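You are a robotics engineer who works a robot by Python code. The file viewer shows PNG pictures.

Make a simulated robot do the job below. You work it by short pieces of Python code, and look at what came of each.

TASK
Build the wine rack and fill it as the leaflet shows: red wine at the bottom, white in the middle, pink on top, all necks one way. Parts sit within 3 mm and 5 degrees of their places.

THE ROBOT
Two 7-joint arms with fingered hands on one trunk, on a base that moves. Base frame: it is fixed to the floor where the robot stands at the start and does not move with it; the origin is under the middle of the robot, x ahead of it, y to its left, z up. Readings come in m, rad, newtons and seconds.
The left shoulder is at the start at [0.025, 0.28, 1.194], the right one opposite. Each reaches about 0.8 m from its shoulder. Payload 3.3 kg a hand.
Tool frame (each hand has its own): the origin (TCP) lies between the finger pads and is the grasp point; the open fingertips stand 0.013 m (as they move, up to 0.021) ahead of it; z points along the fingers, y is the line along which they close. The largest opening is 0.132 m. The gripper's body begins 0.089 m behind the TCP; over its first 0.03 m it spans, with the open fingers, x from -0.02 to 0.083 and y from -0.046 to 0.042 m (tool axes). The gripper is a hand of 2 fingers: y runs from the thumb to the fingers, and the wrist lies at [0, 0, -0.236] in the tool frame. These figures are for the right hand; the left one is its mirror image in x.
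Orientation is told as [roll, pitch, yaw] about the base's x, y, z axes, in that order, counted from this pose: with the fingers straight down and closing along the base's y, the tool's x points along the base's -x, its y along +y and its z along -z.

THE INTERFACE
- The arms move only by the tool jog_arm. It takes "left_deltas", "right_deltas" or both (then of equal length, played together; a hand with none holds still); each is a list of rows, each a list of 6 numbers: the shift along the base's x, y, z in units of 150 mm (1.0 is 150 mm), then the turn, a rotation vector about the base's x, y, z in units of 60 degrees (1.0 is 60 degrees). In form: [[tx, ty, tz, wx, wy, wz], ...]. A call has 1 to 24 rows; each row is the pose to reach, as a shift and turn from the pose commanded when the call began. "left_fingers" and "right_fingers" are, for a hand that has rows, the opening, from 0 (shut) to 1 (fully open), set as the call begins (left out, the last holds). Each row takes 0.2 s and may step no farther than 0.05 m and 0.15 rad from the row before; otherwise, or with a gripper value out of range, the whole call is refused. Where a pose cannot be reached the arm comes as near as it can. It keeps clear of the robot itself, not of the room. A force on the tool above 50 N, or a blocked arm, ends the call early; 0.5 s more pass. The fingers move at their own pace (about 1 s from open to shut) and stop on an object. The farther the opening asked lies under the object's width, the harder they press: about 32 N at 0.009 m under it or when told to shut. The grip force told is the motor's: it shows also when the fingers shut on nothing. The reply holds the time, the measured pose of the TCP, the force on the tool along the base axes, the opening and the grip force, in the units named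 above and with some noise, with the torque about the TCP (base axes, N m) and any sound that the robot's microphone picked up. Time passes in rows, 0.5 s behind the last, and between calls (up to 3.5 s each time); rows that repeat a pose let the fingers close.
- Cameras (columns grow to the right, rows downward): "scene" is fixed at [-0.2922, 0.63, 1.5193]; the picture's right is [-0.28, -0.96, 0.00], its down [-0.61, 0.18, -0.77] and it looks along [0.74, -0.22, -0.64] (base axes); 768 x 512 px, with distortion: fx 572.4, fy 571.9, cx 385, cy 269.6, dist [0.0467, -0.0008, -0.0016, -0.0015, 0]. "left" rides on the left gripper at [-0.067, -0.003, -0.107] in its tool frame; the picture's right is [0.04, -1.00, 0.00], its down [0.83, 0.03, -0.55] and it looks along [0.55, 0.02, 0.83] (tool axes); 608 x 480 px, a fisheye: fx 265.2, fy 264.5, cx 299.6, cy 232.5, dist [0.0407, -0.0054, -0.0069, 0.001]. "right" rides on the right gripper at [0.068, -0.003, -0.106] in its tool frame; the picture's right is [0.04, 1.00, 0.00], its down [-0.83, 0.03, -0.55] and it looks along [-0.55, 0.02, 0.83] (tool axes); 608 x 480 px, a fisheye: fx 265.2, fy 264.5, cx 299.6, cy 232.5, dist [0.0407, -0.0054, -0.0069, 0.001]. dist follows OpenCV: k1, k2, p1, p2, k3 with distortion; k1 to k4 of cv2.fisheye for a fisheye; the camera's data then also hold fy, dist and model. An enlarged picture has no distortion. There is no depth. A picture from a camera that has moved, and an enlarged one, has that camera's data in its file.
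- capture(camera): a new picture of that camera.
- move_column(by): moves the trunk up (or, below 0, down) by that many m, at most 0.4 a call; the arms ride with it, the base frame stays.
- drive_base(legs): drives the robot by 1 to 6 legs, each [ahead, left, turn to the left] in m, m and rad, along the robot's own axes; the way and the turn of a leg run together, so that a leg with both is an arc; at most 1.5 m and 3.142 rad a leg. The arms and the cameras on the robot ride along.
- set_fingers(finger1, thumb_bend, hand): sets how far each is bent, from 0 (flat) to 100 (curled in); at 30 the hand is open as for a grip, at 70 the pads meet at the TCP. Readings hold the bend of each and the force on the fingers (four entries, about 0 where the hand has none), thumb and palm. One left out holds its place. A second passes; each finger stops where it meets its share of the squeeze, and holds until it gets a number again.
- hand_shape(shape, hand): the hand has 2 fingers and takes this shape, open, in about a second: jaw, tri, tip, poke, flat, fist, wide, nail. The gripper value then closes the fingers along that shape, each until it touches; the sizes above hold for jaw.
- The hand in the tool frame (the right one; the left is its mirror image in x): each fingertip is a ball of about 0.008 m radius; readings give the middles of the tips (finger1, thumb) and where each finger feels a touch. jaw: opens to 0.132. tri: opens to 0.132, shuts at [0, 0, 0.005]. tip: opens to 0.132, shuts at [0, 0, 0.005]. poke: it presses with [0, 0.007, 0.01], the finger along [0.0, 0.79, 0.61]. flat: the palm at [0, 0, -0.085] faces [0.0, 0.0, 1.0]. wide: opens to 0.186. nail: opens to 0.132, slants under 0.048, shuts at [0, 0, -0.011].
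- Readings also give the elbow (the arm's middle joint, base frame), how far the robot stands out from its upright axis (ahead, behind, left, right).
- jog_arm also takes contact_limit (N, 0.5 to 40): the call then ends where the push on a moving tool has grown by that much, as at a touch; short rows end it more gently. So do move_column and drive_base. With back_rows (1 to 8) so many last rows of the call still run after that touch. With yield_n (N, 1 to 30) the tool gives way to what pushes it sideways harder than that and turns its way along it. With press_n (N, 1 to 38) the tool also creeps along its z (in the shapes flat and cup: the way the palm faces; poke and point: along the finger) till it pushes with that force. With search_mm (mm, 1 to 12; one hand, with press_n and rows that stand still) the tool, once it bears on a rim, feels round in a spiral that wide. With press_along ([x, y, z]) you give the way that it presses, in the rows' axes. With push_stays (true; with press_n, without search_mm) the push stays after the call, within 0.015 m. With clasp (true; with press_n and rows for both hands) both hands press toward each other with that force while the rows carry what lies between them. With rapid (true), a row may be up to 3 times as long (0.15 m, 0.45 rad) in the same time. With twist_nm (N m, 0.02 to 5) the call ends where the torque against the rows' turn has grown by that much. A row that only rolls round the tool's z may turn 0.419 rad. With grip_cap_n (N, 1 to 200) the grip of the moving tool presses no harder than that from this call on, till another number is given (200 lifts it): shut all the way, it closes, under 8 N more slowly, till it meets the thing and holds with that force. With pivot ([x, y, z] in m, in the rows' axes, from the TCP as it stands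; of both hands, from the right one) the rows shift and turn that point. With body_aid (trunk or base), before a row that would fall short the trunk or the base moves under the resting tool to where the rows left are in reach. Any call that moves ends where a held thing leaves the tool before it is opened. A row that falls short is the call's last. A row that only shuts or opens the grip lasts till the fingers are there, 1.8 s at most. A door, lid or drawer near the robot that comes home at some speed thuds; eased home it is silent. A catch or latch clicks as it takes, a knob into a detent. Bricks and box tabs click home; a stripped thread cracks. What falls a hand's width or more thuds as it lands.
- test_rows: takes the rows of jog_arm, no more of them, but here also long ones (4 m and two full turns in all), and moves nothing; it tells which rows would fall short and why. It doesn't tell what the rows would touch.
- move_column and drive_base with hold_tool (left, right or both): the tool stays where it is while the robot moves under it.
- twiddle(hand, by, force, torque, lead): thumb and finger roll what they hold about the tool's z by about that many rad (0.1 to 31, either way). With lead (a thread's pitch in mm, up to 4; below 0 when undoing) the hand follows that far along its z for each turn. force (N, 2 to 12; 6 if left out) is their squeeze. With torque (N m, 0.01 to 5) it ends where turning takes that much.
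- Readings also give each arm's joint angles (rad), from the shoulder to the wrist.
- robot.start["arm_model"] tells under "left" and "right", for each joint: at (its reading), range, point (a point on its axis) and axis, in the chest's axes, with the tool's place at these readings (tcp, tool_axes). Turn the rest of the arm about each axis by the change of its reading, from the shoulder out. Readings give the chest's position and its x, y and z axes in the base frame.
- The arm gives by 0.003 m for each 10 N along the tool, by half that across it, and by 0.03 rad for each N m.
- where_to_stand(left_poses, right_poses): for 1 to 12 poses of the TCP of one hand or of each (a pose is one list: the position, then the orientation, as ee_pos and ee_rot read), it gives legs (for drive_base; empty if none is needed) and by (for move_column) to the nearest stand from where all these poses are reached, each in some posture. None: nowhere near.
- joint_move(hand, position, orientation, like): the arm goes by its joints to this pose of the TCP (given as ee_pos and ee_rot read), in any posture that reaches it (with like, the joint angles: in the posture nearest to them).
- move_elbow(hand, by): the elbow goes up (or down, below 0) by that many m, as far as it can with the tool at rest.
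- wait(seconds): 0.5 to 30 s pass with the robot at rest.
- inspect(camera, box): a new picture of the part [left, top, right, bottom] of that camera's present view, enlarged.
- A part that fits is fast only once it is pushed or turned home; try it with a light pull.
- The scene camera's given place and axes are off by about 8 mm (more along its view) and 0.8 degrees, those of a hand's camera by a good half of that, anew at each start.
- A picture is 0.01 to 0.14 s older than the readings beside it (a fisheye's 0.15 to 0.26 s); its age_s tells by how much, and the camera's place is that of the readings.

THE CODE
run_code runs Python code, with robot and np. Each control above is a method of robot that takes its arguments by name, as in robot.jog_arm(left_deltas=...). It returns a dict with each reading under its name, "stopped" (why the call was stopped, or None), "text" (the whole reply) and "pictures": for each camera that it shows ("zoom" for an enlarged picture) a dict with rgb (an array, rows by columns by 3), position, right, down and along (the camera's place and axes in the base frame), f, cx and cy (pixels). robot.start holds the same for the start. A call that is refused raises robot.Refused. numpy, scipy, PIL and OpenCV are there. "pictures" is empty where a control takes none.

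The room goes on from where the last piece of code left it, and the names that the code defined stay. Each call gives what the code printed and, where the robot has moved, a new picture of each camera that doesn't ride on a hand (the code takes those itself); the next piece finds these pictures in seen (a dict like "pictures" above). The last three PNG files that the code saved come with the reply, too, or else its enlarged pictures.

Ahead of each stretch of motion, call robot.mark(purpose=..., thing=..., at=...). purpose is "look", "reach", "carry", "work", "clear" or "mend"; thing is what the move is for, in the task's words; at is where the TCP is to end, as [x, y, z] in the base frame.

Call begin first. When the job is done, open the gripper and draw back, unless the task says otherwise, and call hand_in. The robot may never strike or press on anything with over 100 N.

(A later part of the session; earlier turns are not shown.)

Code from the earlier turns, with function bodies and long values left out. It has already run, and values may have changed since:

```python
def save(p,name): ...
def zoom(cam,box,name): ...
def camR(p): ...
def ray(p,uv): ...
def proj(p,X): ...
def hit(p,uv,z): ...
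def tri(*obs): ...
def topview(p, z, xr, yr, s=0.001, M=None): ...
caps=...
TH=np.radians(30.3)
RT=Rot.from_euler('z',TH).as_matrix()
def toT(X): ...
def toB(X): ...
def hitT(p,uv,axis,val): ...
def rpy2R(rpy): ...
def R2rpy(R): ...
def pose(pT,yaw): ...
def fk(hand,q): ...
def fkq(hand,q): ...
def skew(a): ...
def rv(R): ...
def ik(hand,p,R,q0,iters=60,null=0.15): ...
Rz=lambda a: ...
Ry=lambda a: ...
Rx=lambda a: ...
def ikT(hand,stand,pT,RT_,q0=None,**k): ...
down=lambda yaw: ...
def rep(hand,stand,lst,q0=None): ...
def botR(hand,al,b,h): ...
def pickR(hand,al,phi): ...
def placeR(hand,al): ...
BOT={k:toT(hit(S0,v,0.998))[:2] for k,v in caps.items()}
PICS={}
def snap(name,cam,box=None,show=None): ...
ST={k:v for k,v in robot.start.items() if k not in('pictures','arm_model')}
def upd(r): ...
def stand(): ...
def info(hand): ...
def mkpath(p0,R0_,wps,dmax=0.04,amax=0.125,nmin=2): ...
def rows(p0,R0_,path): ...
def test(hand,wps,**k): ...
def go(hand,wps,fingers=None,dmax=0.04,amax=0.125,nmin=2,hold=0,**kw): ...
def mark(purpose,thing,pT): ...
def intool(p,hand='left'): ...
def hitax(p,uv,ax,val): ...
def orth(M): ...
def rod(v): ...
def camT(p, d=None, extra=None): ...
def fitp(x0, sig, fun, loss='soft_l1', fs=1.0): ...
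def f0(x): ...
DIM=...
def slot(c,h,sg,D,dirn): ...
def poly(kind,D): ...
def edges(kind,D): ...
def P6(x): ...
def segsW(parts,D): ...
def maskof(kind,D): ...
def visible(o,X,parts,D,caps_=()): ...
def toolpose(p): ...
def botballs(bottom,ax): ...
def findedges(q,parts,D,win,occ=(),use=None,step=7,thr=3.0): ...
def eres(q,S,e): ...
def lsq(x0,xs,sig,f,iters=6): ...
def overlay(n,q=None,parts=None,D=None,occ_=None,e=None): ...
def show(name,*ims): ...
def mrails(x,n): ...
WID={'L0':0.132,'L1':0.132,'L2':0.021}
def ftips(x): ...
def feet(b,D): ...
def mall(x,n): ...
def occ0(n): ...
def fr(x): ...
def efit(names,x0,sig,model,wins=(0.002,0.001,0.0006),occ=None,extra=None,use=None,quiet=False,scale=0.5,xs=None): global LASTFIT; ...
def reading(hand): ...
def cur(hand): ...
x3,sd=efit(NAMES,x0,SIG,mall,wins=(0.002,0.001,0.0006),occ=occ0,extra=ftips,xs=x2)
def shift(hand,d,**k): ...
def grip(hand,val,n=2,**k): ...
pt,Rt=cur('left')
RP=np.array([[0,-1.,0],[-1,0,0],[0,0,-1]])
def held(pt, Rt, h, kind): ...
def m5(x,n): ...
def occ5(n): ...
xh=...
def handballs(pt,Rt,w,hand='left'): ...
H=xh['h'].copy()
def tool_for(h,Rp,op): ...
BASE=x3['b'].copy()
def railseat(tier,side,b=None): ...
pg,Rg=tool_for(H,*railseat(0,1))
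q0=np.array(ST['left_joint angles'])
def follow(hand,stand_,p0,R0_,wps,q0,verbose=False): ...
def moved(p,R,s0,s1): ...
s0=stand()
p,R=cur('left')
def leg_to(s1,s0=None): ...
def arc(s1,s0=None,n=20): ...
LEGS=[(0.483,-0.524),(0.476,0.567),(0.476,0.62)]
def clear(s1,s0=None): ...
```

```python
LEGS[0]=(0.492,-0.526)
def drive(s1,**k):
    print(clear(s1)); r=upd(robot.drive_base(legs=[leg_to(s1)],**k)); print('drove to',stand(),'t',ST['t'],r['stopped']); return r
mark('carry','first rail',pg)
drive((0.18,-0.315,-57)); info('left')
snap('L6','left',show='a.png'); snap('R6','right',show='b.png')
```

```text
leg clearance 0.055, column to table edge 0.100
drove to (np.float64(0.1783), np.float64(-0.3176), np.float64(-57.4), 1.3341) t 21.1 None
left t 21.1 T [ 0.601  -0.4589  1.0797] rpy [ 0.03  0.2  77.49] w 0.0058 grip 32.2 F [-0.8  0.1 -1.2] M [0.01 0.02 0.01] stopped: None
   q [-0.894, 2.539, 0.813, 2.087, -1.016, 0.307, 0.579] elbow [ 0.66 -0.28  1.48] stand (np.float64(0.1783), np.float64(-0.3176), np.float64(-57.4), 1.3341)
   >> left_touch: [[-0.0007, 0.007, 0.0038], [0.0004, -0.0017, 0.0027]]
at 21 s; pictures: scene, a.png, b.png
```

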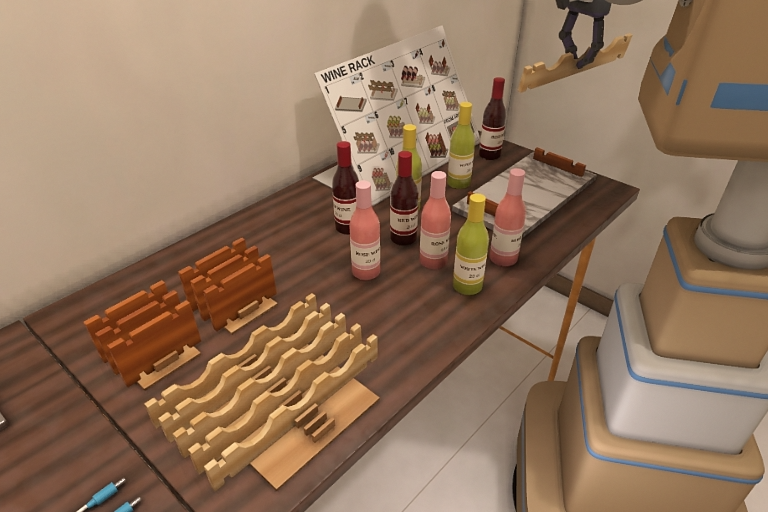

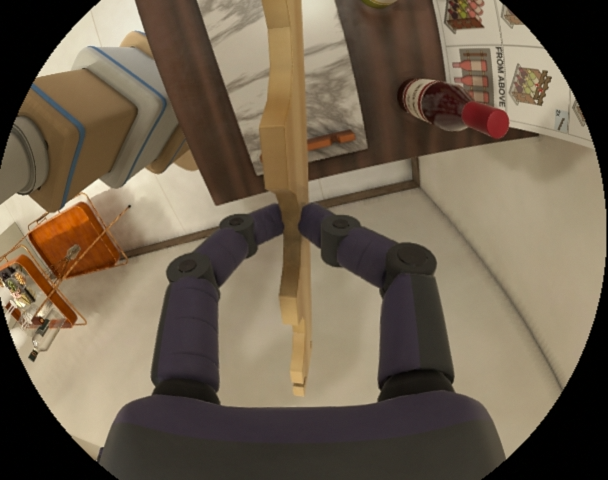

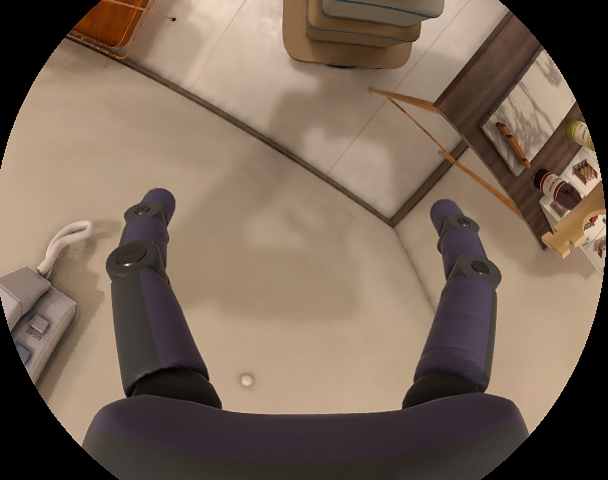

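```python
snap('S6_a','scene',[510,10,645,105]); snap('L6_r','left',[290,110,380,180])
upd(robot.move_column(by=-0.115)); info('left'); print(ST['chest axes'])
wp=[(pg+[0,0,0.045],Rg)]
t=test('left',wp); print(toB(pg+[0,0,0.045]))
t=test('left',wp+[(pg,None)])
```

```text
left t 23.1 T [ 0.6012 -0.4596  0.9646] rpy [-0.06  0.21 77.48] w 0.0056 grip 32.2 F [ 0.8 -0.5  1. ] M [ 0.   -0.01  0.01] stopped: None
   q [-0.85, 2.553, 0.77, 2.101, -0.976, 0.311, 0.592] elbow [ 0.66 -0.28  1.37] stand (np.float64(0.1783), np.float64(-0.3173), np.float64(-57.4), 1.2182)
   >> left_touch: [[-0.0004, 0.0073, 0.0038], [0.0002, -0.0018, 0.003]]
[[0.8895, -0.4564, -0.0232], [0.4565, 0.8897, -0.0006], [0.0209, -0.0101, 0.9997]]
test: every row is in reach
left fingertips at the last pose, as now bent (base frame): [[0.722, 0.016, 0.892], [0.738, 0.025, 0.892]]
[0.733  0.0218 0.8948]
test: every row is in reach
left fingertips at the last pose, as now bent (base frame): [[0.722, 0.016, 0.847], [0.738, 0.025, 0.847]]
at 23 s; pictures: scene, 134_zoom.png, 135_zoom.png
```

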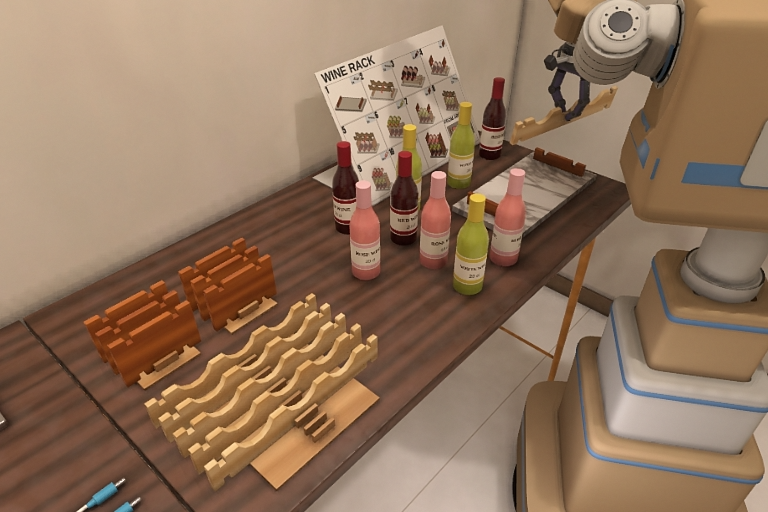

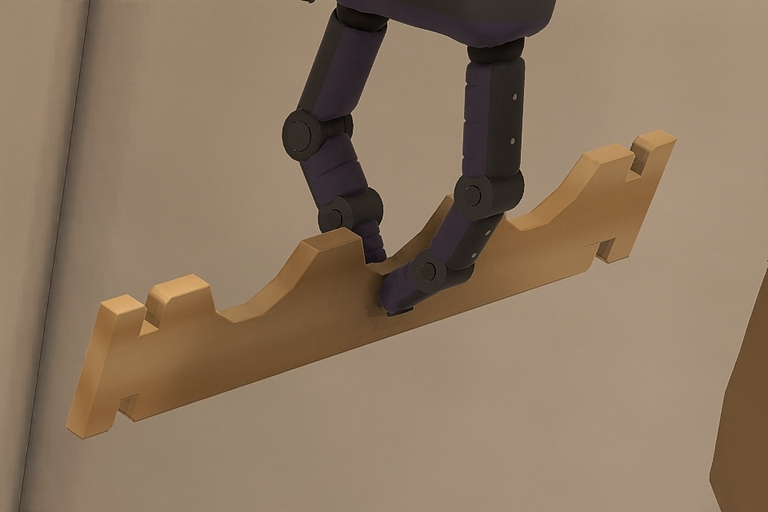

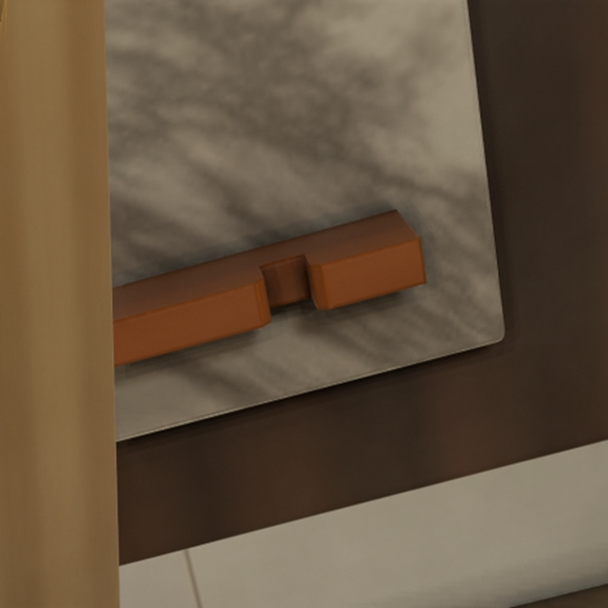

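```python
go('left',[(pg+[0,0,0.042],Rg)],dmax=0.03)
def boxfor(cam,X,pad=12,q=None,minsz=0):
    p=dict(robot.capture(camera=cam)['pictures'][cam]); p['cam']=cam; u=proj(camT(p),np.array(X)); Hh,W=p['rgb'].shape[:2]
    lo=u.min(0)-pad; hi=u.max(0)+pad; c=(lo+hi)/2; sz=np.maximum(hi-lo,minsz); lo=c-sz/2; hi=c+sz/2
    return [max(0,lo[0]),max(0,lo[1]),min(W,hi[0]),min(Hh,hi[1])]
snap('L7_0','left',show='a.png')
snap('L7_a','left',[225,20,365,170]); snap('L7_b','left',[235,150,365,280]); snap('L7_c','left',[215,280,365,402])
snap('S7_r','scene',[520,125,605,190]); snap('S7_l','scene',[445,165,535,235]); snap('S7_m','scene',[470,120,590,220])
snap('R7_r','right',boxfor('right',[[0.54,-0.486,0.82],[0.67,-0.486,0.82],[0.67,-0.486,0.92],[0.54,-0.486,0.85]]))
show('b.png',PICS['S7_r']['rgb'],PICS['L7_c']['rgb']); show('c.png',PICS['S7_l']['rgb'],PICS['R7_r']['rgb'])
```

```text
left t 24.8 T [ 0.6409 -0.3493  0.8932] rpy [ 9.06 -0.28 89.8 ] w 0.0056 grip 31.4 F [-0.4  0.3 -0.4] M [-0.01 -0.01 -0.02] stopped: None
   q [-0.885, 2.098, 0.546, 2.143, -0.99, 0.194, 0.382] elbow [ 0.71 -0.17  1.3 ] stand (np.float64(0.1783), np.float64(-0.3173), np.float64(-57.4), 1.2164)
   >> left_touch: [[-0.0001, 0.0072, 0.0038], [-0.0002, -0.0021, 0.0037]]
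at 25 s; pictures: scene, a.png, b.png, c.png
```

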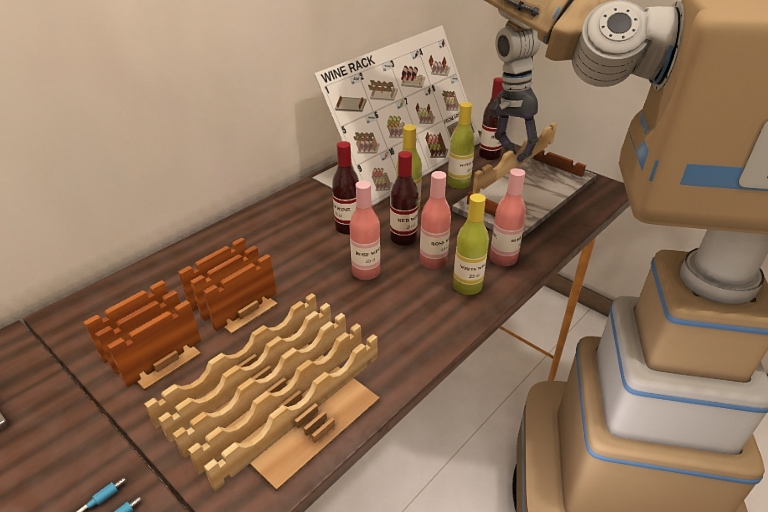

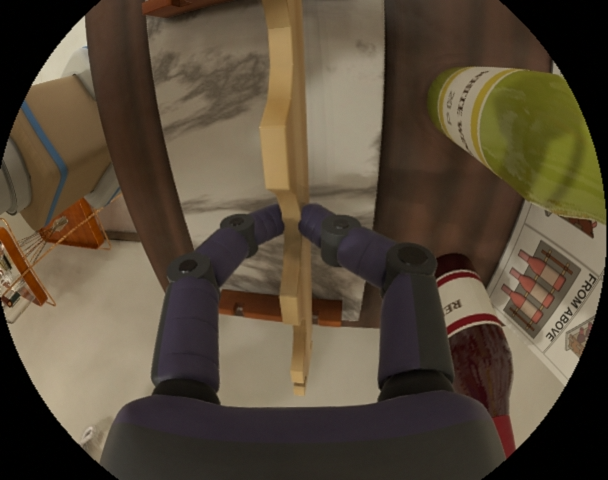

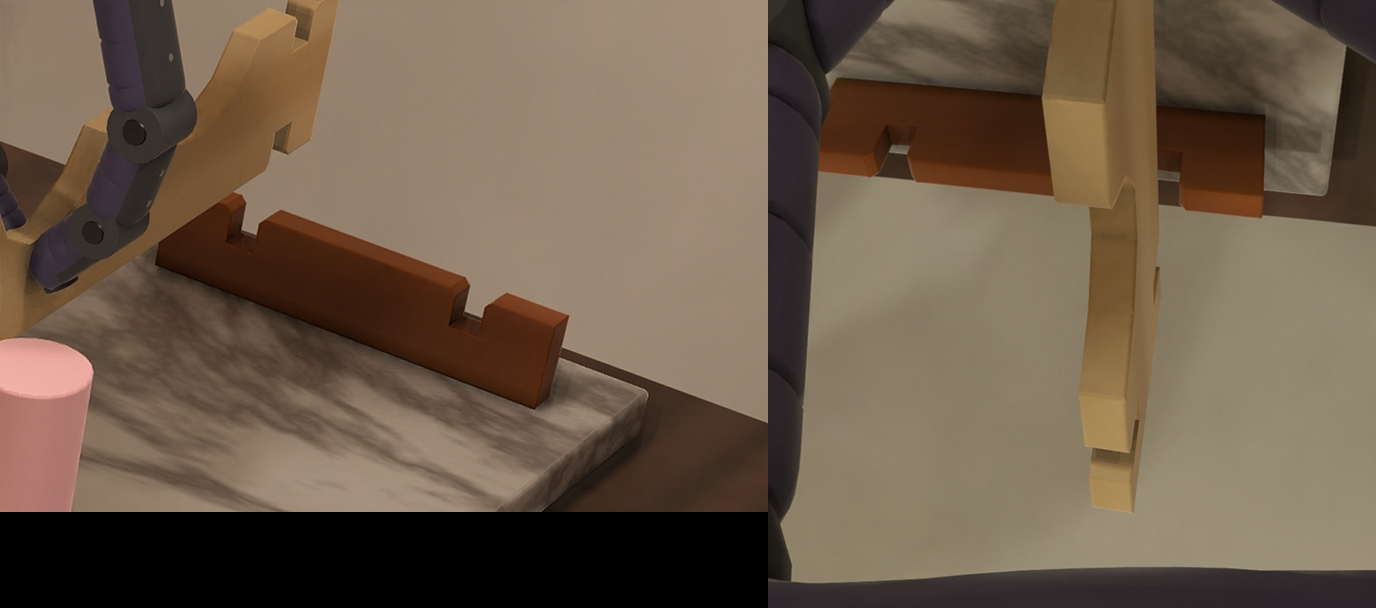

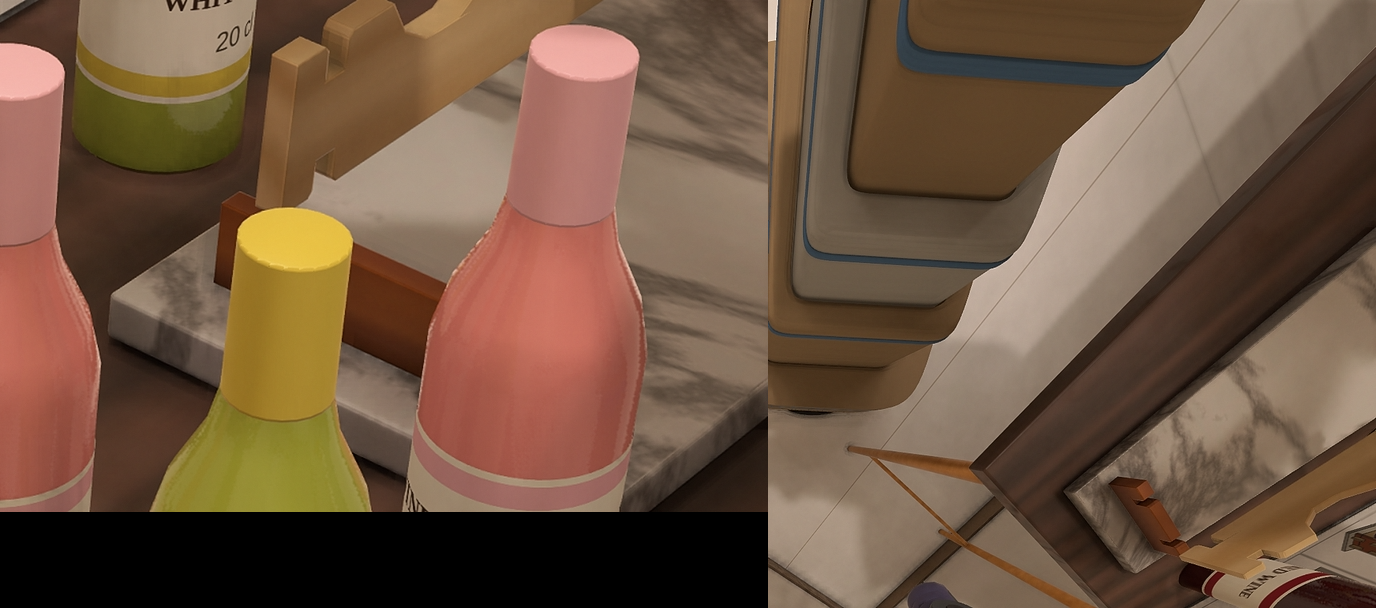

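```python
snap('L7_t','left',[135,0,275,40])
TABLEZ=0.8028
STANDING={k:BOT[k]+[0.002,0.002] for k in BOT}
q=camT(PICS['S0'])
for k,v in caps.items(): STANDING[k]=hitax(q,v,2,TABLEZ+0.197)[:2]
print(STANDING)
def botocc(): return sum([botballs([*p,TABLEZ],[0,0,1]) for p in STANDING.values()],[])
def applye(p,pt,Rt,e):
    o=camT(p)['position']; A=rod(e[:3]); return o+e[3:]+A@(pt-o),A@Rt
def placefit(tag,kind,h0,static,names,bsig=(0.001,0.001,0.001,0.002),wins=(0.004,0.0025,0.0012,0.0006),hsig=(0.002,0.002,0.002,0.03,0.1,0.03),e0=None,occx=(),esig=(0.004,)*3+(0.004,)*3):
    pl=PICS[[n for n in names if n[0]=='L'][0]]; pt,Rt=toolpose(pl); key='eL'+tag
    def model(x,n):
        a,A=applye(pl,pt,Rt,x[key]); return [held(a,A,x['h'],kind)]+static(x),DIM
    e0=np.zeros(6) if e0 is None else e0
    ob=handballs(pt,Rt,0.006)+botocc()+list(occx); ob2=handballs(*applye(pl,pt,Rt,e0),0.006)+botocc()+list(occx)
    x,sd=efit(names,{'h':h0,'b':BASE,key:e0},{'h':hsig,'b':bsig,key:esig},model,wins=wins,occ=lambda n:ob2)
    print('h',x['h'],'\ne',x[key],'\nb',x['b'],sd['b']); return x,model(x,None)[0],applye(pl,pt,Rt,x[key])
x,(kk,Rw,ow),(ta,tA)=placefit('7','rail',H,lambda x:feet(x['b'],DIM),['L7_a','L7_b','L7_c','L7_t','S7_r','S7_l','S7_m'])
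Rs,os_=railseat(0,1,x['b']); print('offset',(os_-ow)*1000,'rot deg',np.degrees(rv(Rs@Rw.T)))
show('a.png',overlay('S7_r'),overlay('L7_c')); show('b.png',overlay('S7_l'),overlay('L7_t'))
```

```text
{'red1': array([0.8053, 0.0148]), 'pink1': array([0.6783, 0.0928]), 'red2': array([ 0.6972, -0.0367]), 'white1': array([ 0.7642, -0.1248]), 'pink2': array([ 0.6072, -0.0215]), 'white2': array([ 0.5133, -0.0068]), 'pink3': array([ 0.5053, -0.1227]), 'white3': array([ 0.744 , -0.2822]), 'red3': array([ 0.802, -0.488])}
L7_a 64/64 0.15 | L7_b 66/69 0.23 | L7_c 246/253 0.37 | L7_t 104/104 0.24 | S7_r 245/250 0.42 | S7_l 129/132 0.39 | S7_m 351/354 0.39
h [ 0.0018  0.0002  0.022  -0.0015 -0.1624  0.0015] 
e [-0.0042 -0.001   0.0008 -0.0002  0.0038 -0.0002] 
b [ 0.603  -0.3507  0.8199 -0.0012] [0.0002 0.0004 0.0003 0.0006]
Traceback (most recent call last):
  File "code42", line 20, in <module>
    Rs,os_=railseat(0,1,x['b']); print('offset',(os_-ow)*1000,'rot deg',np.degrees(rv(Rs@Rw.T)))
                                                 ~~~^~~
ValueError: setting an array element with a sequence. The requested array has an inhomogeneous shape after 1 dimensions. The detected shape was (3,) + inhomogeneous part.
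at 25 s; pictures: 156_zoom.png
```

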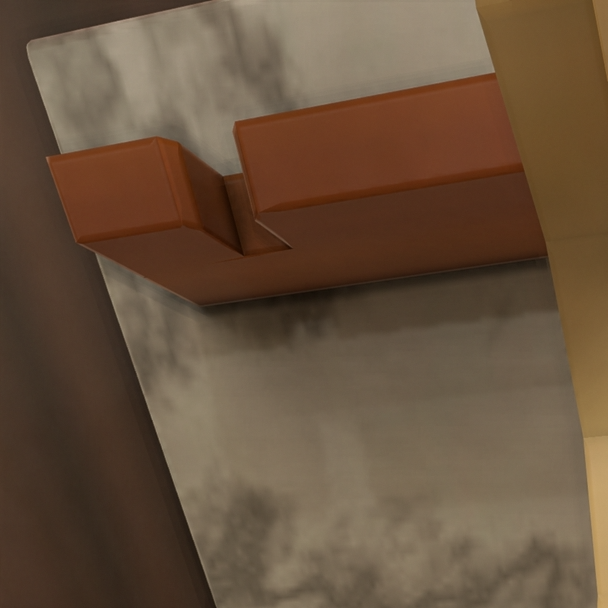

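```python
def placefit(tag,kind,h0,static,names,bsig=(0.001,0.001,0.001,0.002),wins=(0.004,0.0025,0.0012,0.0006),hsig=(0.002,0.002,0.002,0.03,0.1,0.03),e0=None,occx=(),esig=(0.004,)*3+(0.004,)*3):
    pl=PICS[[n for n in names if n[0]=='L'][0]]; pt,Rt=toolpose(pl); key='eL'+tag
    def model(x,n):
        a,A=applye(pl,pt,Rt,x[key]); return [held(a,A,x['h'],kind)]+static(x),DIM
    e0=np.zeros(6) if e0 is None else e0
    ob2=handballs(*applye(pl,pt,Rt,e0),0.006)+botocc()+list(occx)
    x,sd=efit(names,{'h':h0,'b':BASE,key:e0},{'h':hsig,'b':bsig,key:esig},model,wins=wins,occ=lambda n:ob2)
    print('h',x['h'],'\ne',x[key],'\nb',x['b'],sd['b']); return x,model(x,None)[0][0],applye(pl,pt,Rt,x[key])
x,(kk,Rw,ow),(ta,tA)=placefit('7','rail',H,lambda x:feet(x['b'],DIM),['L7_a','L7_b','L7_c','L7_t','S7_r','S7_l','S7_m'])
Rs,os_=railseat(0,1,x['b']); print('offset',(os_-ow)*1000,'rot deg',np.degrees(rv(Rs@Rw.T)))
show('a.png',overlay('S7_r'),overlay('L7_c')); show('b.png',overlay('S7_l'),overlay('L7_t'))
```

```text
L7_a 64/64 0.15 | L7_b 66/69 0.23 | L7_c 246/253 0.37 | L7_t 104/104 0.24 | S7_r 245/250 0.42 | S7_l 129/132 0.39 | S7_m 351/354 0.39
h [ 0.0018  0.0002  0.022  -0.0015 -0.1624  0.0015] 
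e [-0.0042 -0.001   0.0008 -0.0002  0.0038 -0.0002] 
b [ 0.603  -0.3507  0.8199 -0.0012] [0.0002 0.0004 0.0003 0.0006]
offset [  2.4033  -4.605  -43.1735] rot deg [0.0378 0.3068 0.0012]
at 25 s; pictures: a.png, b.png
```

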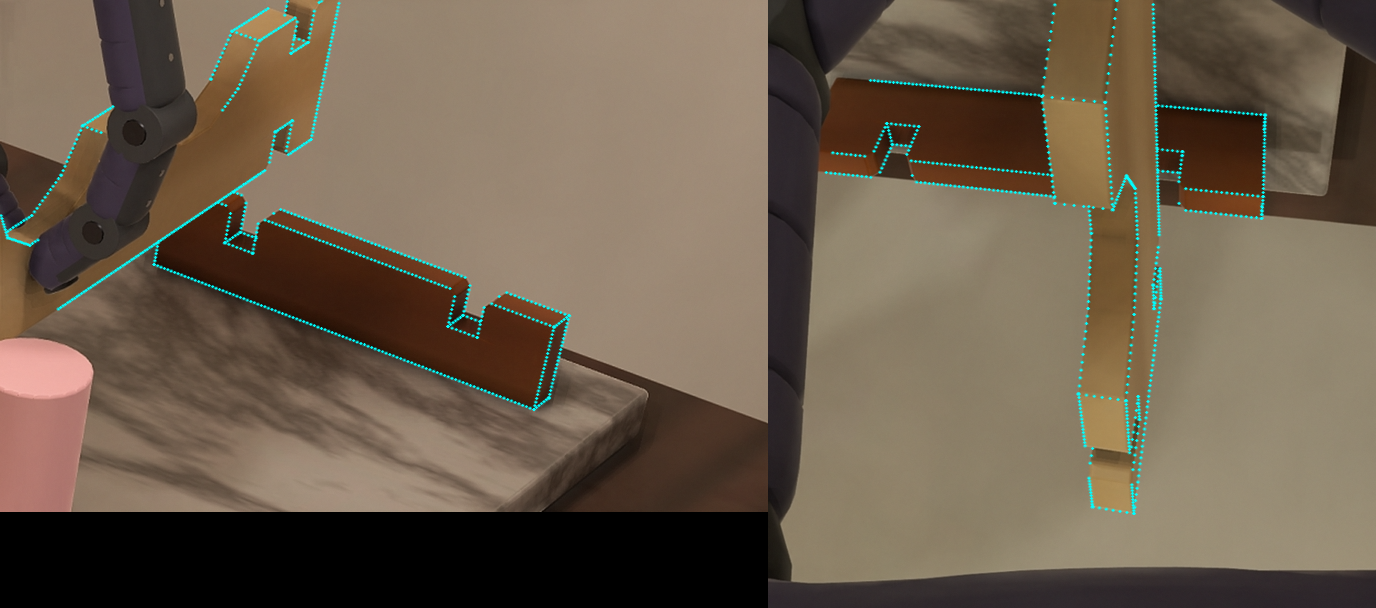

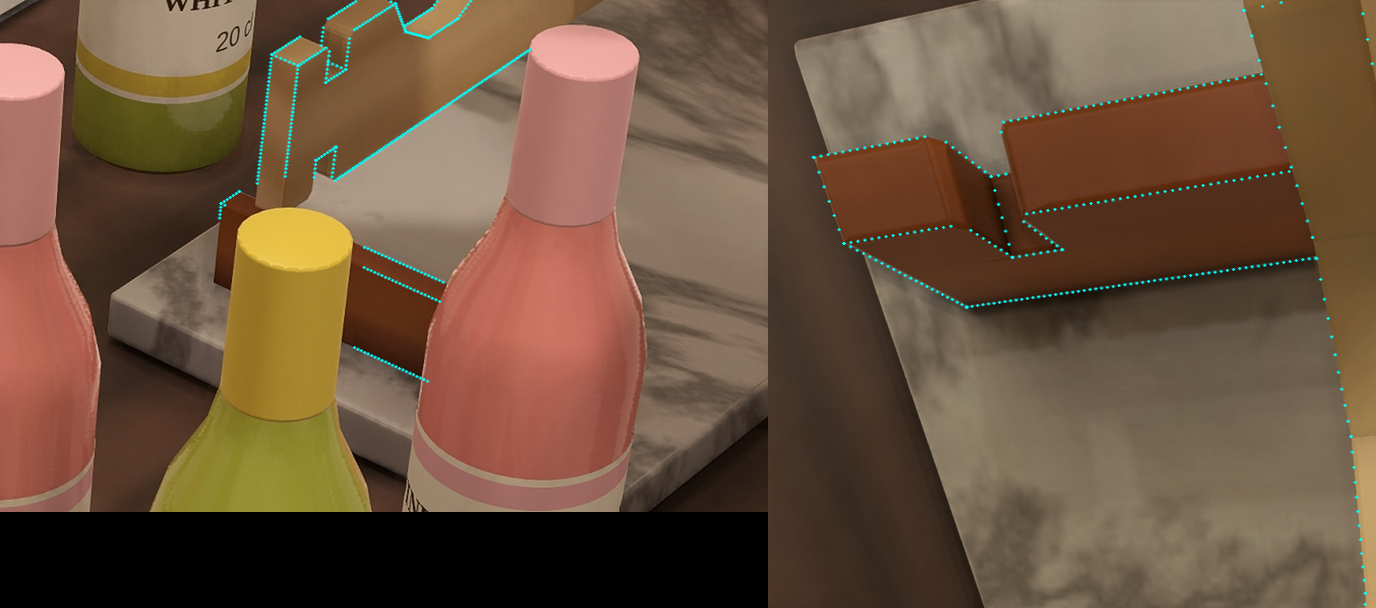

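```python
def toseat(x,ta,tA,Rs,os_,dz,**k):
    pg,Rg=tool_for(x['h'],Rs,os_+[0,0,dz]); p,R=cur('left')
    return go('left',[(p+pg-ta,Rg@tA.T@R)],**k)
def railsnaps(tag,z):
    snap('L%s_a'%tag,'left',[225,20,365,170]); snap('L%s_b'%tag,'left',[235,150,365,280]); snap('L%s_c'%tag,'left',[215,280,385,402]); snap('L%s_t'%tag,'left',[150,0,280,40]); snap('L%s_u'%tag,'left',[300,0,430,40])
    snap('S%s_r'%tag,'scene',boxfor('scene',[[0.53,-0.5,z],[0.67,-0.5,z],[0.67,-0.5,z+0.08],[0.53,-0.5,z+0.08]],pad=5))
    snap('S%s_l'%tag,'scene',boxfor('scene',[[0.53,-0.2,z],[0.67,-0.2,z],[0.67,-0.22,z+0.08],[0.53,-0.22,z+0.08]],pad=5))
    return [n for n in PICS if n[1:].startswith(tag+'_') and n[-1]!='0']
BASE=x['b'].copy()
toseat(x,ta,tA,Rs,os_,0.0275,dmax=0.006,contact_limit=4)
nm=railsnaps('8',0.82)
x,(kk,Rw,ow),(ta,tA)=placefit('8','rail',x['h'],lambda x:feet(x['b'],DIM),nm,e0=x['eL7'],wins=(0.002,0.0012,0.0006))
Rs,os_=railseat(0,1,x['b']); print('offset',(os_-ow)*1000,'rot deg',np.degrees(rv(Rs@Rw.T)))
show('a.png',PICS['S8_r']['rgb'],PICS['L8_c']['rgb'])
```

```text
left t 26.0 T [ 0.6457 -0.3551  0.8762] rpy [ 9.5   0.08 89.67] w 0.0056 grip 32.0 F [ 0.5 -0.2 -1.3] M [-0.01  0.01  0.04] stopped: None
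   q [-0.935, 2.142, 0.497, 2.091, -0.895, 0.183, 0.36] elbow [ 0.71 -0.18  1.29] stand (np.float64(0.1783), np.float64(-0.3173), np.float64(-57.4), 1.2171)
   >> left_touch: [[-0.0005, 0.0074, 0.0036], [0.0005, -0.0022, 0.0026]]
L8_a 64/64 0.27 | L8_b 67/72 0.34 | L8_c 237/242 0.49 | L8_t 69/69 0.34 | L8_u 16/16 0.15 | S8_r 228/237 0.70 | S8_l 123/126 0.32
h [ 0.002   0.0005  0.0228 -0.0028 -0.1637  0.0009] 
e [ 0.0011  0.0001  0.0022 -0.002   0.0037  0.001 ] 
b [ 0.6028 -0.3514  0.8194 -0.0003] [0.0003 0.0005 0.0003 0.0007]
offset [ -0.4101   0.5082 -26.7404] rot deg [ 0.1734 -0.1299  0.1226]
at 26 s; pictures: scene, a.png
```

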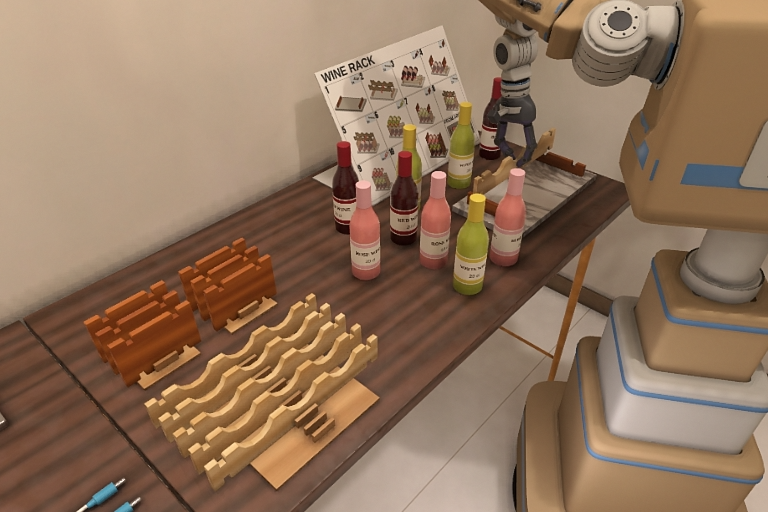

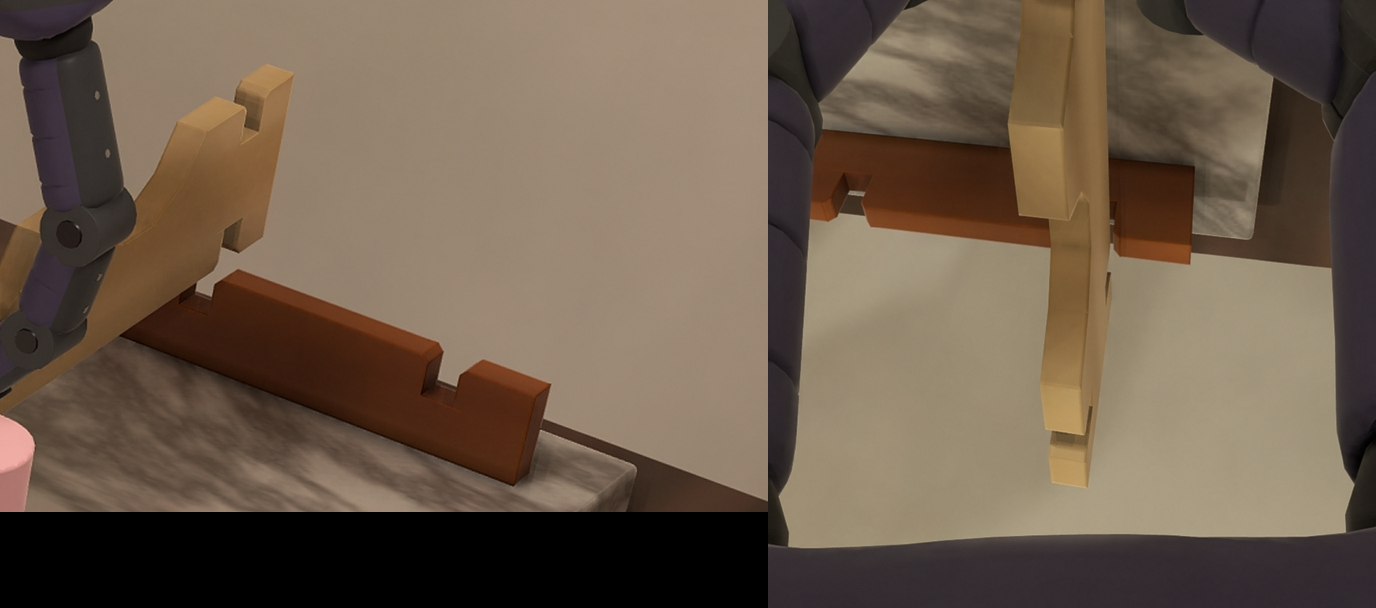

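```python
z0=cur('left')[0][2]
toseat(x,ta,tA,Rs,os_,-0.002,dmax=0.004,contact_limit=7)
print('went down',z0-cur('left')[0][2],ST['left_finger forces'])
nm=railsnaps('9',0.82)
x,(kk,Rw,ow),(ta,tA)=placefit('9','rail',x['h'],lambda x:feet(x['b'],DIM),nm,e0=x['eL8'],wins=(0.003,0.002,0.0012,0.0006))
Rs,os_=railseat(0,1,x['b']); print('offset',(os_-ow)*1000,'rot deg',np.degrees(rv(Rs@Rw.T)))
show('a.png',PICS['S9_r']['rgb'],PICS['L9_c']['rgb'])
```

```text
left t 28.1 T [ 0.6447 -0.3538  0.8493] rpy [ 9.4  -0.36 89.63] w 0.0056 grip 31.9 F [0.2 1.  4.9] M [0.   0.   0.01] stopped: None
   q [-1.018, 2.208, 0.428, 2.049, -0.766, 0.138, 0.361] elbow [ 0.71 -0.21  1.29] stand (np.float64(0.1783), np.float64(-0.3173), np.float64(-57.4), 1.2188)
   >> left_touch: [[-0.0001, 0.0072, 0.003], [-0.0004, -0.0025, 0.0032]]
went down 0.02685200665209697 [29.9, 0.0, 0.0, 0.1, 30.9, 0.0]
L9_a 63/64 0.12 | L9_b 65/68 0.20 | L9_c 221/236 0.42 | L9_t 31/31 0.19 | L9_u 9/9 0.03 | S9_r 193/203 0.53 | S9_l 135/136 0.44
h [ 0.0019  0.0003  0.022  -0.0061 -0.1623  0.0012] 
e [ 0.0004 -0.0013  0.002  -0.0015  0.0026  0.0011] 
b [ 0.6032 -0.3512  0.8196 -0.0022] [0.0003 0.0005 0.0003 0.0011]
offset [ 0.1851  0.2614 -0.5183] rot deg [-0.0435 -0.0224  0.0335]
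at 28 s; pictures: scene, a.png
```

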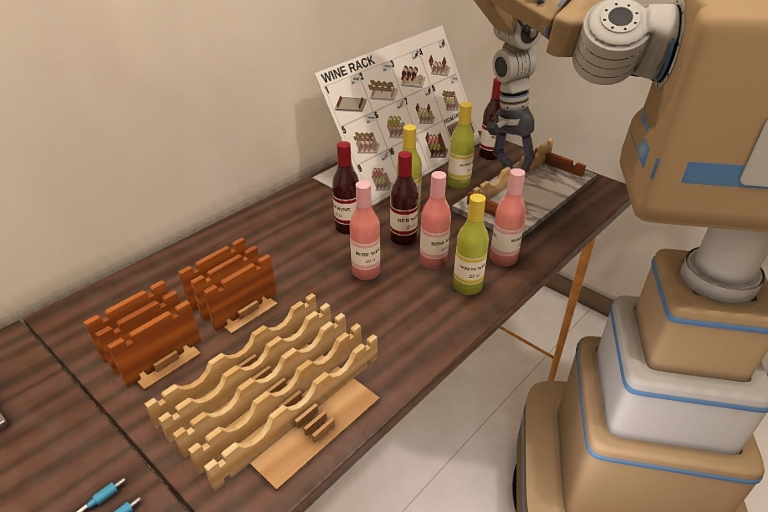

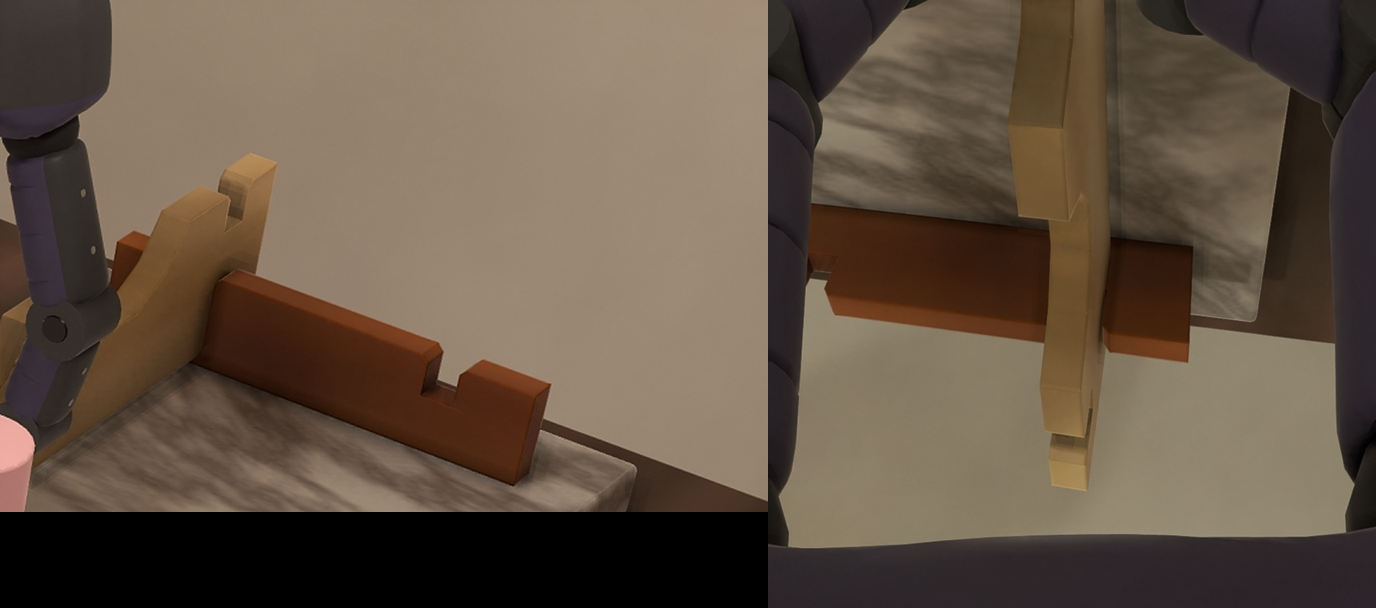

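```python
BASE=np.array([0.6030,-0.3511,0.8196,-0.0015]); G0=x3['g'].copy(); PITCH=0.0359
def railseat(tier,side,b=None):
    b=BASE if b is None else b; R=rod([0,0,b[3]]); return R,b[:3]+R@[side*DIM['ps'],0,0.004+tier*0.090]
def panelseat(tier,side,b=None):
    b=BASE if b is None else b; R=rod([0,0,b[3]]); return R@Rz(-90),b[:3]+R@[0,side*DIM['rs'],0.004+0.026+tier*0.090]
def railhome(i): R=rod([0,0,G0[3]]); return R,G0[:3]+R@[i*PITCH,0,0]
def fkT(hand,s,q):
    u,v,hd,zc=s; Rc=Rz(hd)@Ry(1.0); pc=np.array([u,v,zc])+Rz(hd)@[0.007,0,0]; p,R,pts,_=fkq(hand,q); return Rc@p+pc,Rc@R,pts@Rc.T+pc
p,R=cur('left'); s0=stand(); up=(p+[0,0,0.125],down(90))
print(follow('left',s0,p,R,[(p+[0,0,0.04],None),up],ST['left_joint angles']))
qa,_,_,_=ikT('left',s0,*up,np.array(ST['left_joint angles']),iters=30)
qn=np.array([1.6,1.0,-2.0,1.7,-1.0,0,-0.5])
for s1 in [(0.15,0.05,-10,1.33),(0.13,-0.02,-15,1.33),(0.1,-0.03,-25,1.33),(0.15,-0.05,-25,1.33)]:
    tgt=railhome(1)[1]+[0,0,0.15]
    qb,err,mg,_=ikT('left',s1,tgt,down(90.4),qn); print(s1,qb.round(2),round(mg,2))
    print(np.array([np.r_[fkT('left',s1,qa+(qb-qa)*t)[0],np.degrees(np.arccos(-fkT('left',s1,qa+(qb-qa)*t)[1][2,2]))] for t in np.linspace(0,1,6)]).round(2).tolist())
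    print('   ',follow('left',s1,tgt,down(90.4),[(tgt-[0,0,0.12],None),(tgt+[0,0,0.13],None)],qb))
```

```text
err 0.000 mg 0.19 endmg 0.19 q [-0.51  2.26  0.43  2.32 -1.01  0.27  0.59] elbowlow 1.30 j2max 2.26
(0.15, 0.05, -10, 1.33) [ 1.71  1.14 -2.03  2.04 -1.23 -0.12 -0.52] 0.24
[[0.49, 0.37, 1.09, 0.7], [0.49, 0.45, 1.08, 6.53], [0.48, 0.46, 1.04, 11.25], [0.47, 0.41, 0.99, 15.62], [0.48, 0.37, 0.96, 13.33], [0.52, 0.39, 0.96, 0.7]]
    err 0.000 mg 0.00 endmg 0.01 q [ 2.27  1.13 -2.15  2.17 -1.45  0.24 -0.41] elbowlow 1.26 j2max 1.18
(0.13, -0.02, -15, 1.33) [ 1.6   1.45 -1.87  1.92 -1.29 -0.1  -0.85] 0.18
[[0.5, 0.27, 1.09, 0.7], [0.52, 0.36, 1.1, 7.32], [0.51, 0.41, 1.07, 8.55], [0.5, 0.41, 1.02, 8.33], [0.5, 0.39, 0.98, 6.89], [0.52, 0.39, 0.96, 0.7]]
    err 0.119 mg 0.00 endmg 0.00 q [ 2.46  1.44 -2.19  2.03 -1.47  0.2  -0.76] elbowlow 1.27 j2max 1.48
(0.1, -0.03, -25, 1.33) [ 1.25  1.71 -1.59  1.91 -1.22 -0.07 -0.95] 0.25
[[0.51, 0.19, 1.09, 0.7], [0.55, 0.28, 1.1, 7.57], [0.56, 0.35, 1.09, 9.6], [0.54, 0.39, 1.05, 7.95], [0.53, 0.39, 1.0, 4.59], [0.52, 0.39, 0.96, 0.7]]
    err 0.000 mg 0.09 endmg 0.22 q [ 0.45  2.03 -0.61  2.05 -1.25  0.3  -0.83] elbowlow 1.29 j2max 2.03
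(0.15, -0.05, -25, 1.33) [ 1.09  1.88 -1.56  2.06 -1.07 -0.08 -0.97] 0.39
[[0.56, 0.17, 1.09, 0.7], [0.6, 0.25, 1.1, 6.8], [0.6, 0.32, 1.09, 9.14], [0.57, 0.37, 1.06, 8.09], [0.55, 0.39, 1.01, 4.79], [0.52, 0.39, 0.96, 0.7]]
    err 0.000 mg 0.31 endmg 0.31 q [ 0.6   2.21 -0.89  2.2  -1.09  0.3  -0.86] elbowlow 1.31 j2max 2.21
at 28 s; pictures: none, as the robot has not moved
```

```python
for dz in (-0.28,-0.2,-0.1,-0.03,0.04):
    print('wrist-shoulder',dz,' columns: azimuth -30..45; entries margin/j2')
    for r_ in (0.25,0.3,0.35,0.4,0.45):
        line=''
        for az in (-30,-15,0,15,30,45):
            pc_=np.array([0.0154+r_*np.cos(np.radians(az)),0.28+r_*np.sin(np.radians(az)),dz-0.236])
            q,err,mg,_=ik('left',pc_,down(90+az),np.array([1.8,0.6+az/57,-2.0,1.7,-1.0,0,0]),iters=40)
            line+='  %.2f/%.1f'%(mg,q[1]) if err<0.002 else '     --   '
        print('  r',r_,line)
```

```text
wrist-shoulder -0.28  columns: azimuth -30..45; entries margin/j2
  r 0.25   0.43/0.2  0.47/0.5  0.51/0.7  0.56/0.9  0.64/1.1  0.62/1.3
  r 0.3   0.45/0.2  0.48/0.4  0.51/0.6  0.56/0.9  0.62/1.1  0.63/1.3
  r 0.35   0.45/0.1  0.49/0.3  0.52/0.5  0.55/0.8  0.61/1.0  0.64/1.2
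  r 0.4   0.32/-0.1  0.49/0.2  0.52/0.4  0.55/0.6  0.59/0.9  0.63/1.1
  r 0.45   0.05/-0.4  0.30/-0.1  0.40/0.1  0.46/0.4  0.51/0.6  0.55/0.9
wrist-shoulder -0.2  columns: azimuth -30..45; entries margin/j2
  r 0.25   0.38/0.2  0.38/0.5  0.37/0.7  0.37/1.0  0.39/1.2  0.41/1.5
  r 0.3   0.40/0.2  0.40/0.4  0.39/0.7  0.39/0.9  0.40/1.2  0.44/1.4
  r 0.35   0.40/0.1  0.41/0.3  0.41/0.6  0.40/0.9  0.41/1.1  0.44/1.4
  r 0.4   0.37/-0.0  0.42/0.2  0.42/0.5  0.41/0.7  0.41/1.0  0.43/1.3
  r 0.45   0.21/-0.2  0.41/0.1  0.42/0.3  0.42/0.6  0.42/0.8  0.43/1.1
wrist-shoulder -0.1  columns: azimuth -30..45; entries margin/j2
  r 0.25   0.17/0.2  0.18/0.5  0.18/0.7  0.18/1.0  0.11/1.3  0.01/1.6
  r 0.3   0.40/0.2  0.37/0.4  0.31/0.7  0.24/1.0  0.14/1.3  0.02/1.6
  r 0.35   0.40/0.1  0.37/0.4  0.33/0.6  0.27/0.9  0.18/1.2  0.05/1.5
  r 0.4   0.39/0.0  0.37/0.3  0.33/0.5  0.28/0.8  0.21/1.1  0.10/1.4
  r 0.45   0.27/-0.1  0.36/0.1  0.33/0.4  0.29/0.7  0.24/0.9  0.16/1.2
wrist-shoulder -0.03  columns: azimuth -30..45; entries margin/j2
  r 0.25   0.09/0.3  0.09/0.5  0.09/0.8  0.09/1.0     --        --   
  r 0.3   0.33/0.2  0.33/0.5  0.28/0.7  0.18/1.0  0.01/1.3     --   
  r 0.35   0.40/0.1  0.36/0.4  0.29/0.6  0.20/0.9  0.07/1.2     --   
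  r 0.4   0.39/0.0  0.35/0.3  0.30/0.5  0.22/0.8  0.11/1.0     --   
  r 0.45   0.28/-0.1  0.34/0.1  0.29/0.4  0.23/0.6  0.15/0.9  0.02/1.2
wrist-shoulder 0.04  columns: azimuth -30..45; entries margin/j2
  r 0.25   0.10/0.3  0.10/0.6  0.10/0.8  0.10/1.0     --        --   
  r 0.3   0.33/0.3  0.33/0.5  0.25/0.7  0.13/0.9  0.00/1.1     --   
  r 0.35   0.39/0.1  0.34/0.4  0.26/0.6  0.16/0.8  0.02/1.1     --   
  r 0.4   0.38/0.0  0.34/0.2  0.27/0.5  0.18/0.7  0.06/0.9     --   
  r 0.45   0.27/-0.1  0.32/0.1  0.26/0.3  0.18/0.6  0.09/0.8     --
at 28 s; pictures: none, as the robot has not moved
```

```python
def go(hand,wps,fingers=None,dmax=0.04,amax=0.125,nmin=2,hold=0,pre=0,**kw):
    p0,R0_=cur(hand); path=[(p0,R0_)]*pre+mkpath(p0,R0_,wps,dmax,amax,nmin); path+= [path[-1]]*hold
    nch=int(np.ceil(len(path)/24)); sz=int(np.ceil(len(path)/nch))
    for c in range(nch):
        ch=path[c*sz:(c+1)*sz]; a={hand+'_deltas':rows(p0,R0_,ch)}; a.update(kw)
        if fingers is not None and c==0: a[hand+'_fingers']=float(fingers)
        r=upd(robot.jog_arm(**a)); p0,R0_=ch[-1]
        if r['stopped']: break
    info(hand); return r
def stand():
    x,y,h=ST['robot x, y, heading']; p=toT([x,y,0]); return (round(float(p[0]),4),round(float(p[1]),4),round(float(np.degrees(h-TH)),2),ST['chest position'][2])
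p,R=cur('left')
mark('clear','first rail',p+[0,0,0.22])
go('left',[(p+[0,0,0.035],None),(p+[0,0,0.105],down(90))],fingers=0.16,pre=1,dmax=0.03)
snap('S10_r','scene',[440,135,610,250],'a.png')
upd(robot.move_column(by=0.115)); info('left')
mark('reach','second rail',railhome(1)[1]+[0,0,0.03])
drive((0.12,0.08,-8)); info('left')
s1=stand(); qa=np.array(ST['left_joint angles']); tgt=railhome(1)[1]+[0,0,0.10]
qb,err,mg,_=ikT('left',s1,tgt,down(90.4),qn); print(qb.round(2),mg)
print(np.array([fkT('left',s1,qa+(qb-qa)*t)[0] for t in np.linspace(0,1,9)]).round(3))
```

```text
left t 31.3 T [ 0.6467 -0.3553  0.9524] rpy [ 0.48 -0.05 90.35] w 0.0216 grip 0.0 F [0.6 0.6 0.8] M [-0.06 -0.02  0.01] stopped: None
   q [-0.611, 2.243, 0.45, 2.306, -0.998, 0.206, 0.592] elbow [ 0.68 -0.18  1.36] stand (0.1783, -0.3173, -57.4, 1.2187)
left t 33.3 T [ 0.6441 -0.3554  1.0665] rpy [ 0.38 -0.1  90.31] w 0.0216 grip 0.2 F [-0.1 -0.1 -0.4] M [ 0.02 -0.03  0.  ] stopped: None
   q [-0.583, 2.337, 0.326, 2.297, -0.864, 0.215, 0.599] elbow [ 0.67 -0.19  1.49] stand (0.1783, -0.3173, -57.4, 1.3338)
leg clearance 0.053, column to table edge 0.079
drove to (0.123, 0.09, -8.53, 1.3325) t 36.3 None
left t 36.3 T [0.4622 0.4138 1.0678] rpy [  0.14  -0.19 139.49] w 0.0216 grip 0.1 F [ 0.  -0.4  0.2] M [ 0.01 -0.01 -0.01] stopped: None
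   q [-0.585, 2.344, 0.332, 2.299, -0.864, 0.213, 0.607] elbow [0.35 0.54 1.49] stand (0.123, 0.09, -8.53, 1.3325)
[ 1.51  0.89 -1.97  1.79 -1.12 -0.16 -0.54] 0.3455005076455695
[[0.458 0.415 1.065]
 [0.472 0.483 1.07 ]
 [0.466 0.521 1.05 ]
 [0.455 0.521 1.011]
 [0.45  0.49  0.968]
 [0.452 0.442 0.933]
 [0.46  0.398 0.911]
 [0.479 0.378 0.902]
 [0.518 0.391 0.912]]
at 36 s; pictures: scene, a.png
```

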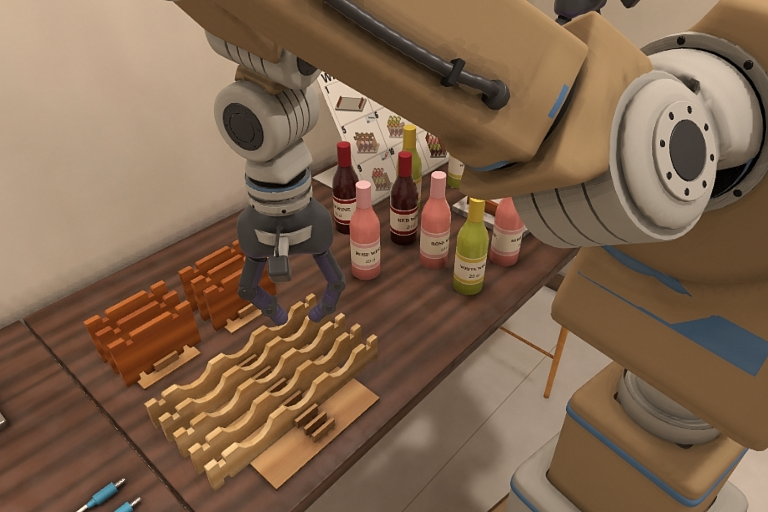

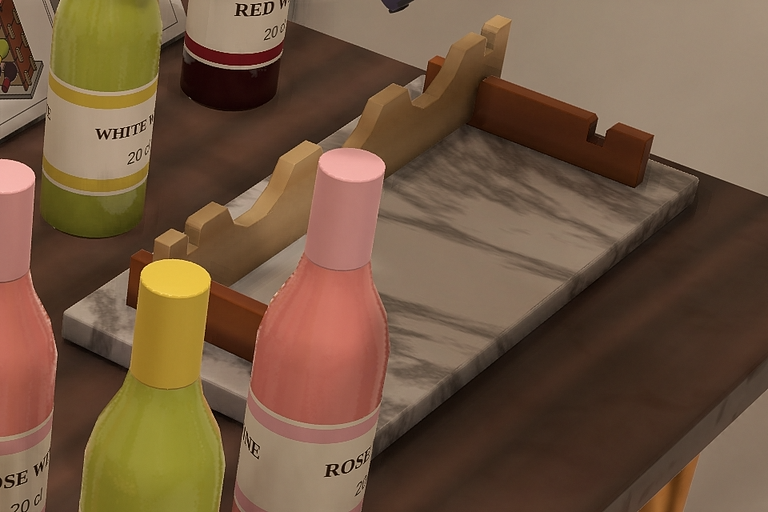

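```python
tgt=railhome(1)[1]+[0,0,0.125]
qb,err,mg,_=ikT('left',s1,tgt,down(90.4),qn)
r=upd(robot.joint_move(hand='left',position=[float(a) for a in toB(tgt)],orientation=[float(a) for a in R2rpy(RT@down(90.4))],like=[float(a) for a in qb])); info('left')
RAILS=[1,2,3,4,5]
def pickfit(tag,parts,boxes,w=0.02,wins=(0.005,0.003,0.0012,0.0006),e0=None):
    names=[]
    for i,b in enumerate(boxes): n='L%s_%d'%(tag,i+1); snap(n,'left',b); names.append(n)
    pl=PICS[names[0]]; pt,Rt=toolpose(pl); key='eL'+tag; e0=np.zeros(6) if e0 is None else e0
    x,sd=efit(names,{key:e0},{key:(0.006,)*3+(0.006,)*3},lambda x,n:(parts,DIM),wins=wins,occ=lambda n:handballs(*applye(pl,pt,Rt,e0),w))
    print('e',x[key]); return x[key],applye(pl,pt,Rt,x[key])
e,(ta,tA)=pickfit('11',[('rail',*railhome(i)) for i in RAILS],[[250,10,390,150],[250,110,390,250],[260,230,380,350]])
print(ta,np.degrees(R2rpy(tA)),railhome(1)[1])
show('a.png',overlay('L11_1'),overlay('L11_3'))
```

```text
left t 40.6 T [0.5152 0.3911 0.9324] rpy [ 0.06 -0.17 90.38] w 0.0216 grip 0.0 F [0.  0.  0.4] M [-0.01  0.02 -0.03] stopped: None
   q [1.555, 0.911, -1.967, 1.847, -1.178, -0.124, -0.503] elbow [0.41 0.54 1.32] stand (0.1233, 0.0897, -8.58, 1.3339)
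L11_1 363/369 0.29 | L11_2 270/282 0.39 | L11_3 266/273 0.24
e [ 0.0019 -0.0003 -0.0008 -0.0001 -0.0015  0.0014]
[0.515  0.3898 0.9337] [ 0.0446 -0.2837 90.3337] [0.5154 0.3909 0.8078]
at 41 s; pictures: scene, a.png
```

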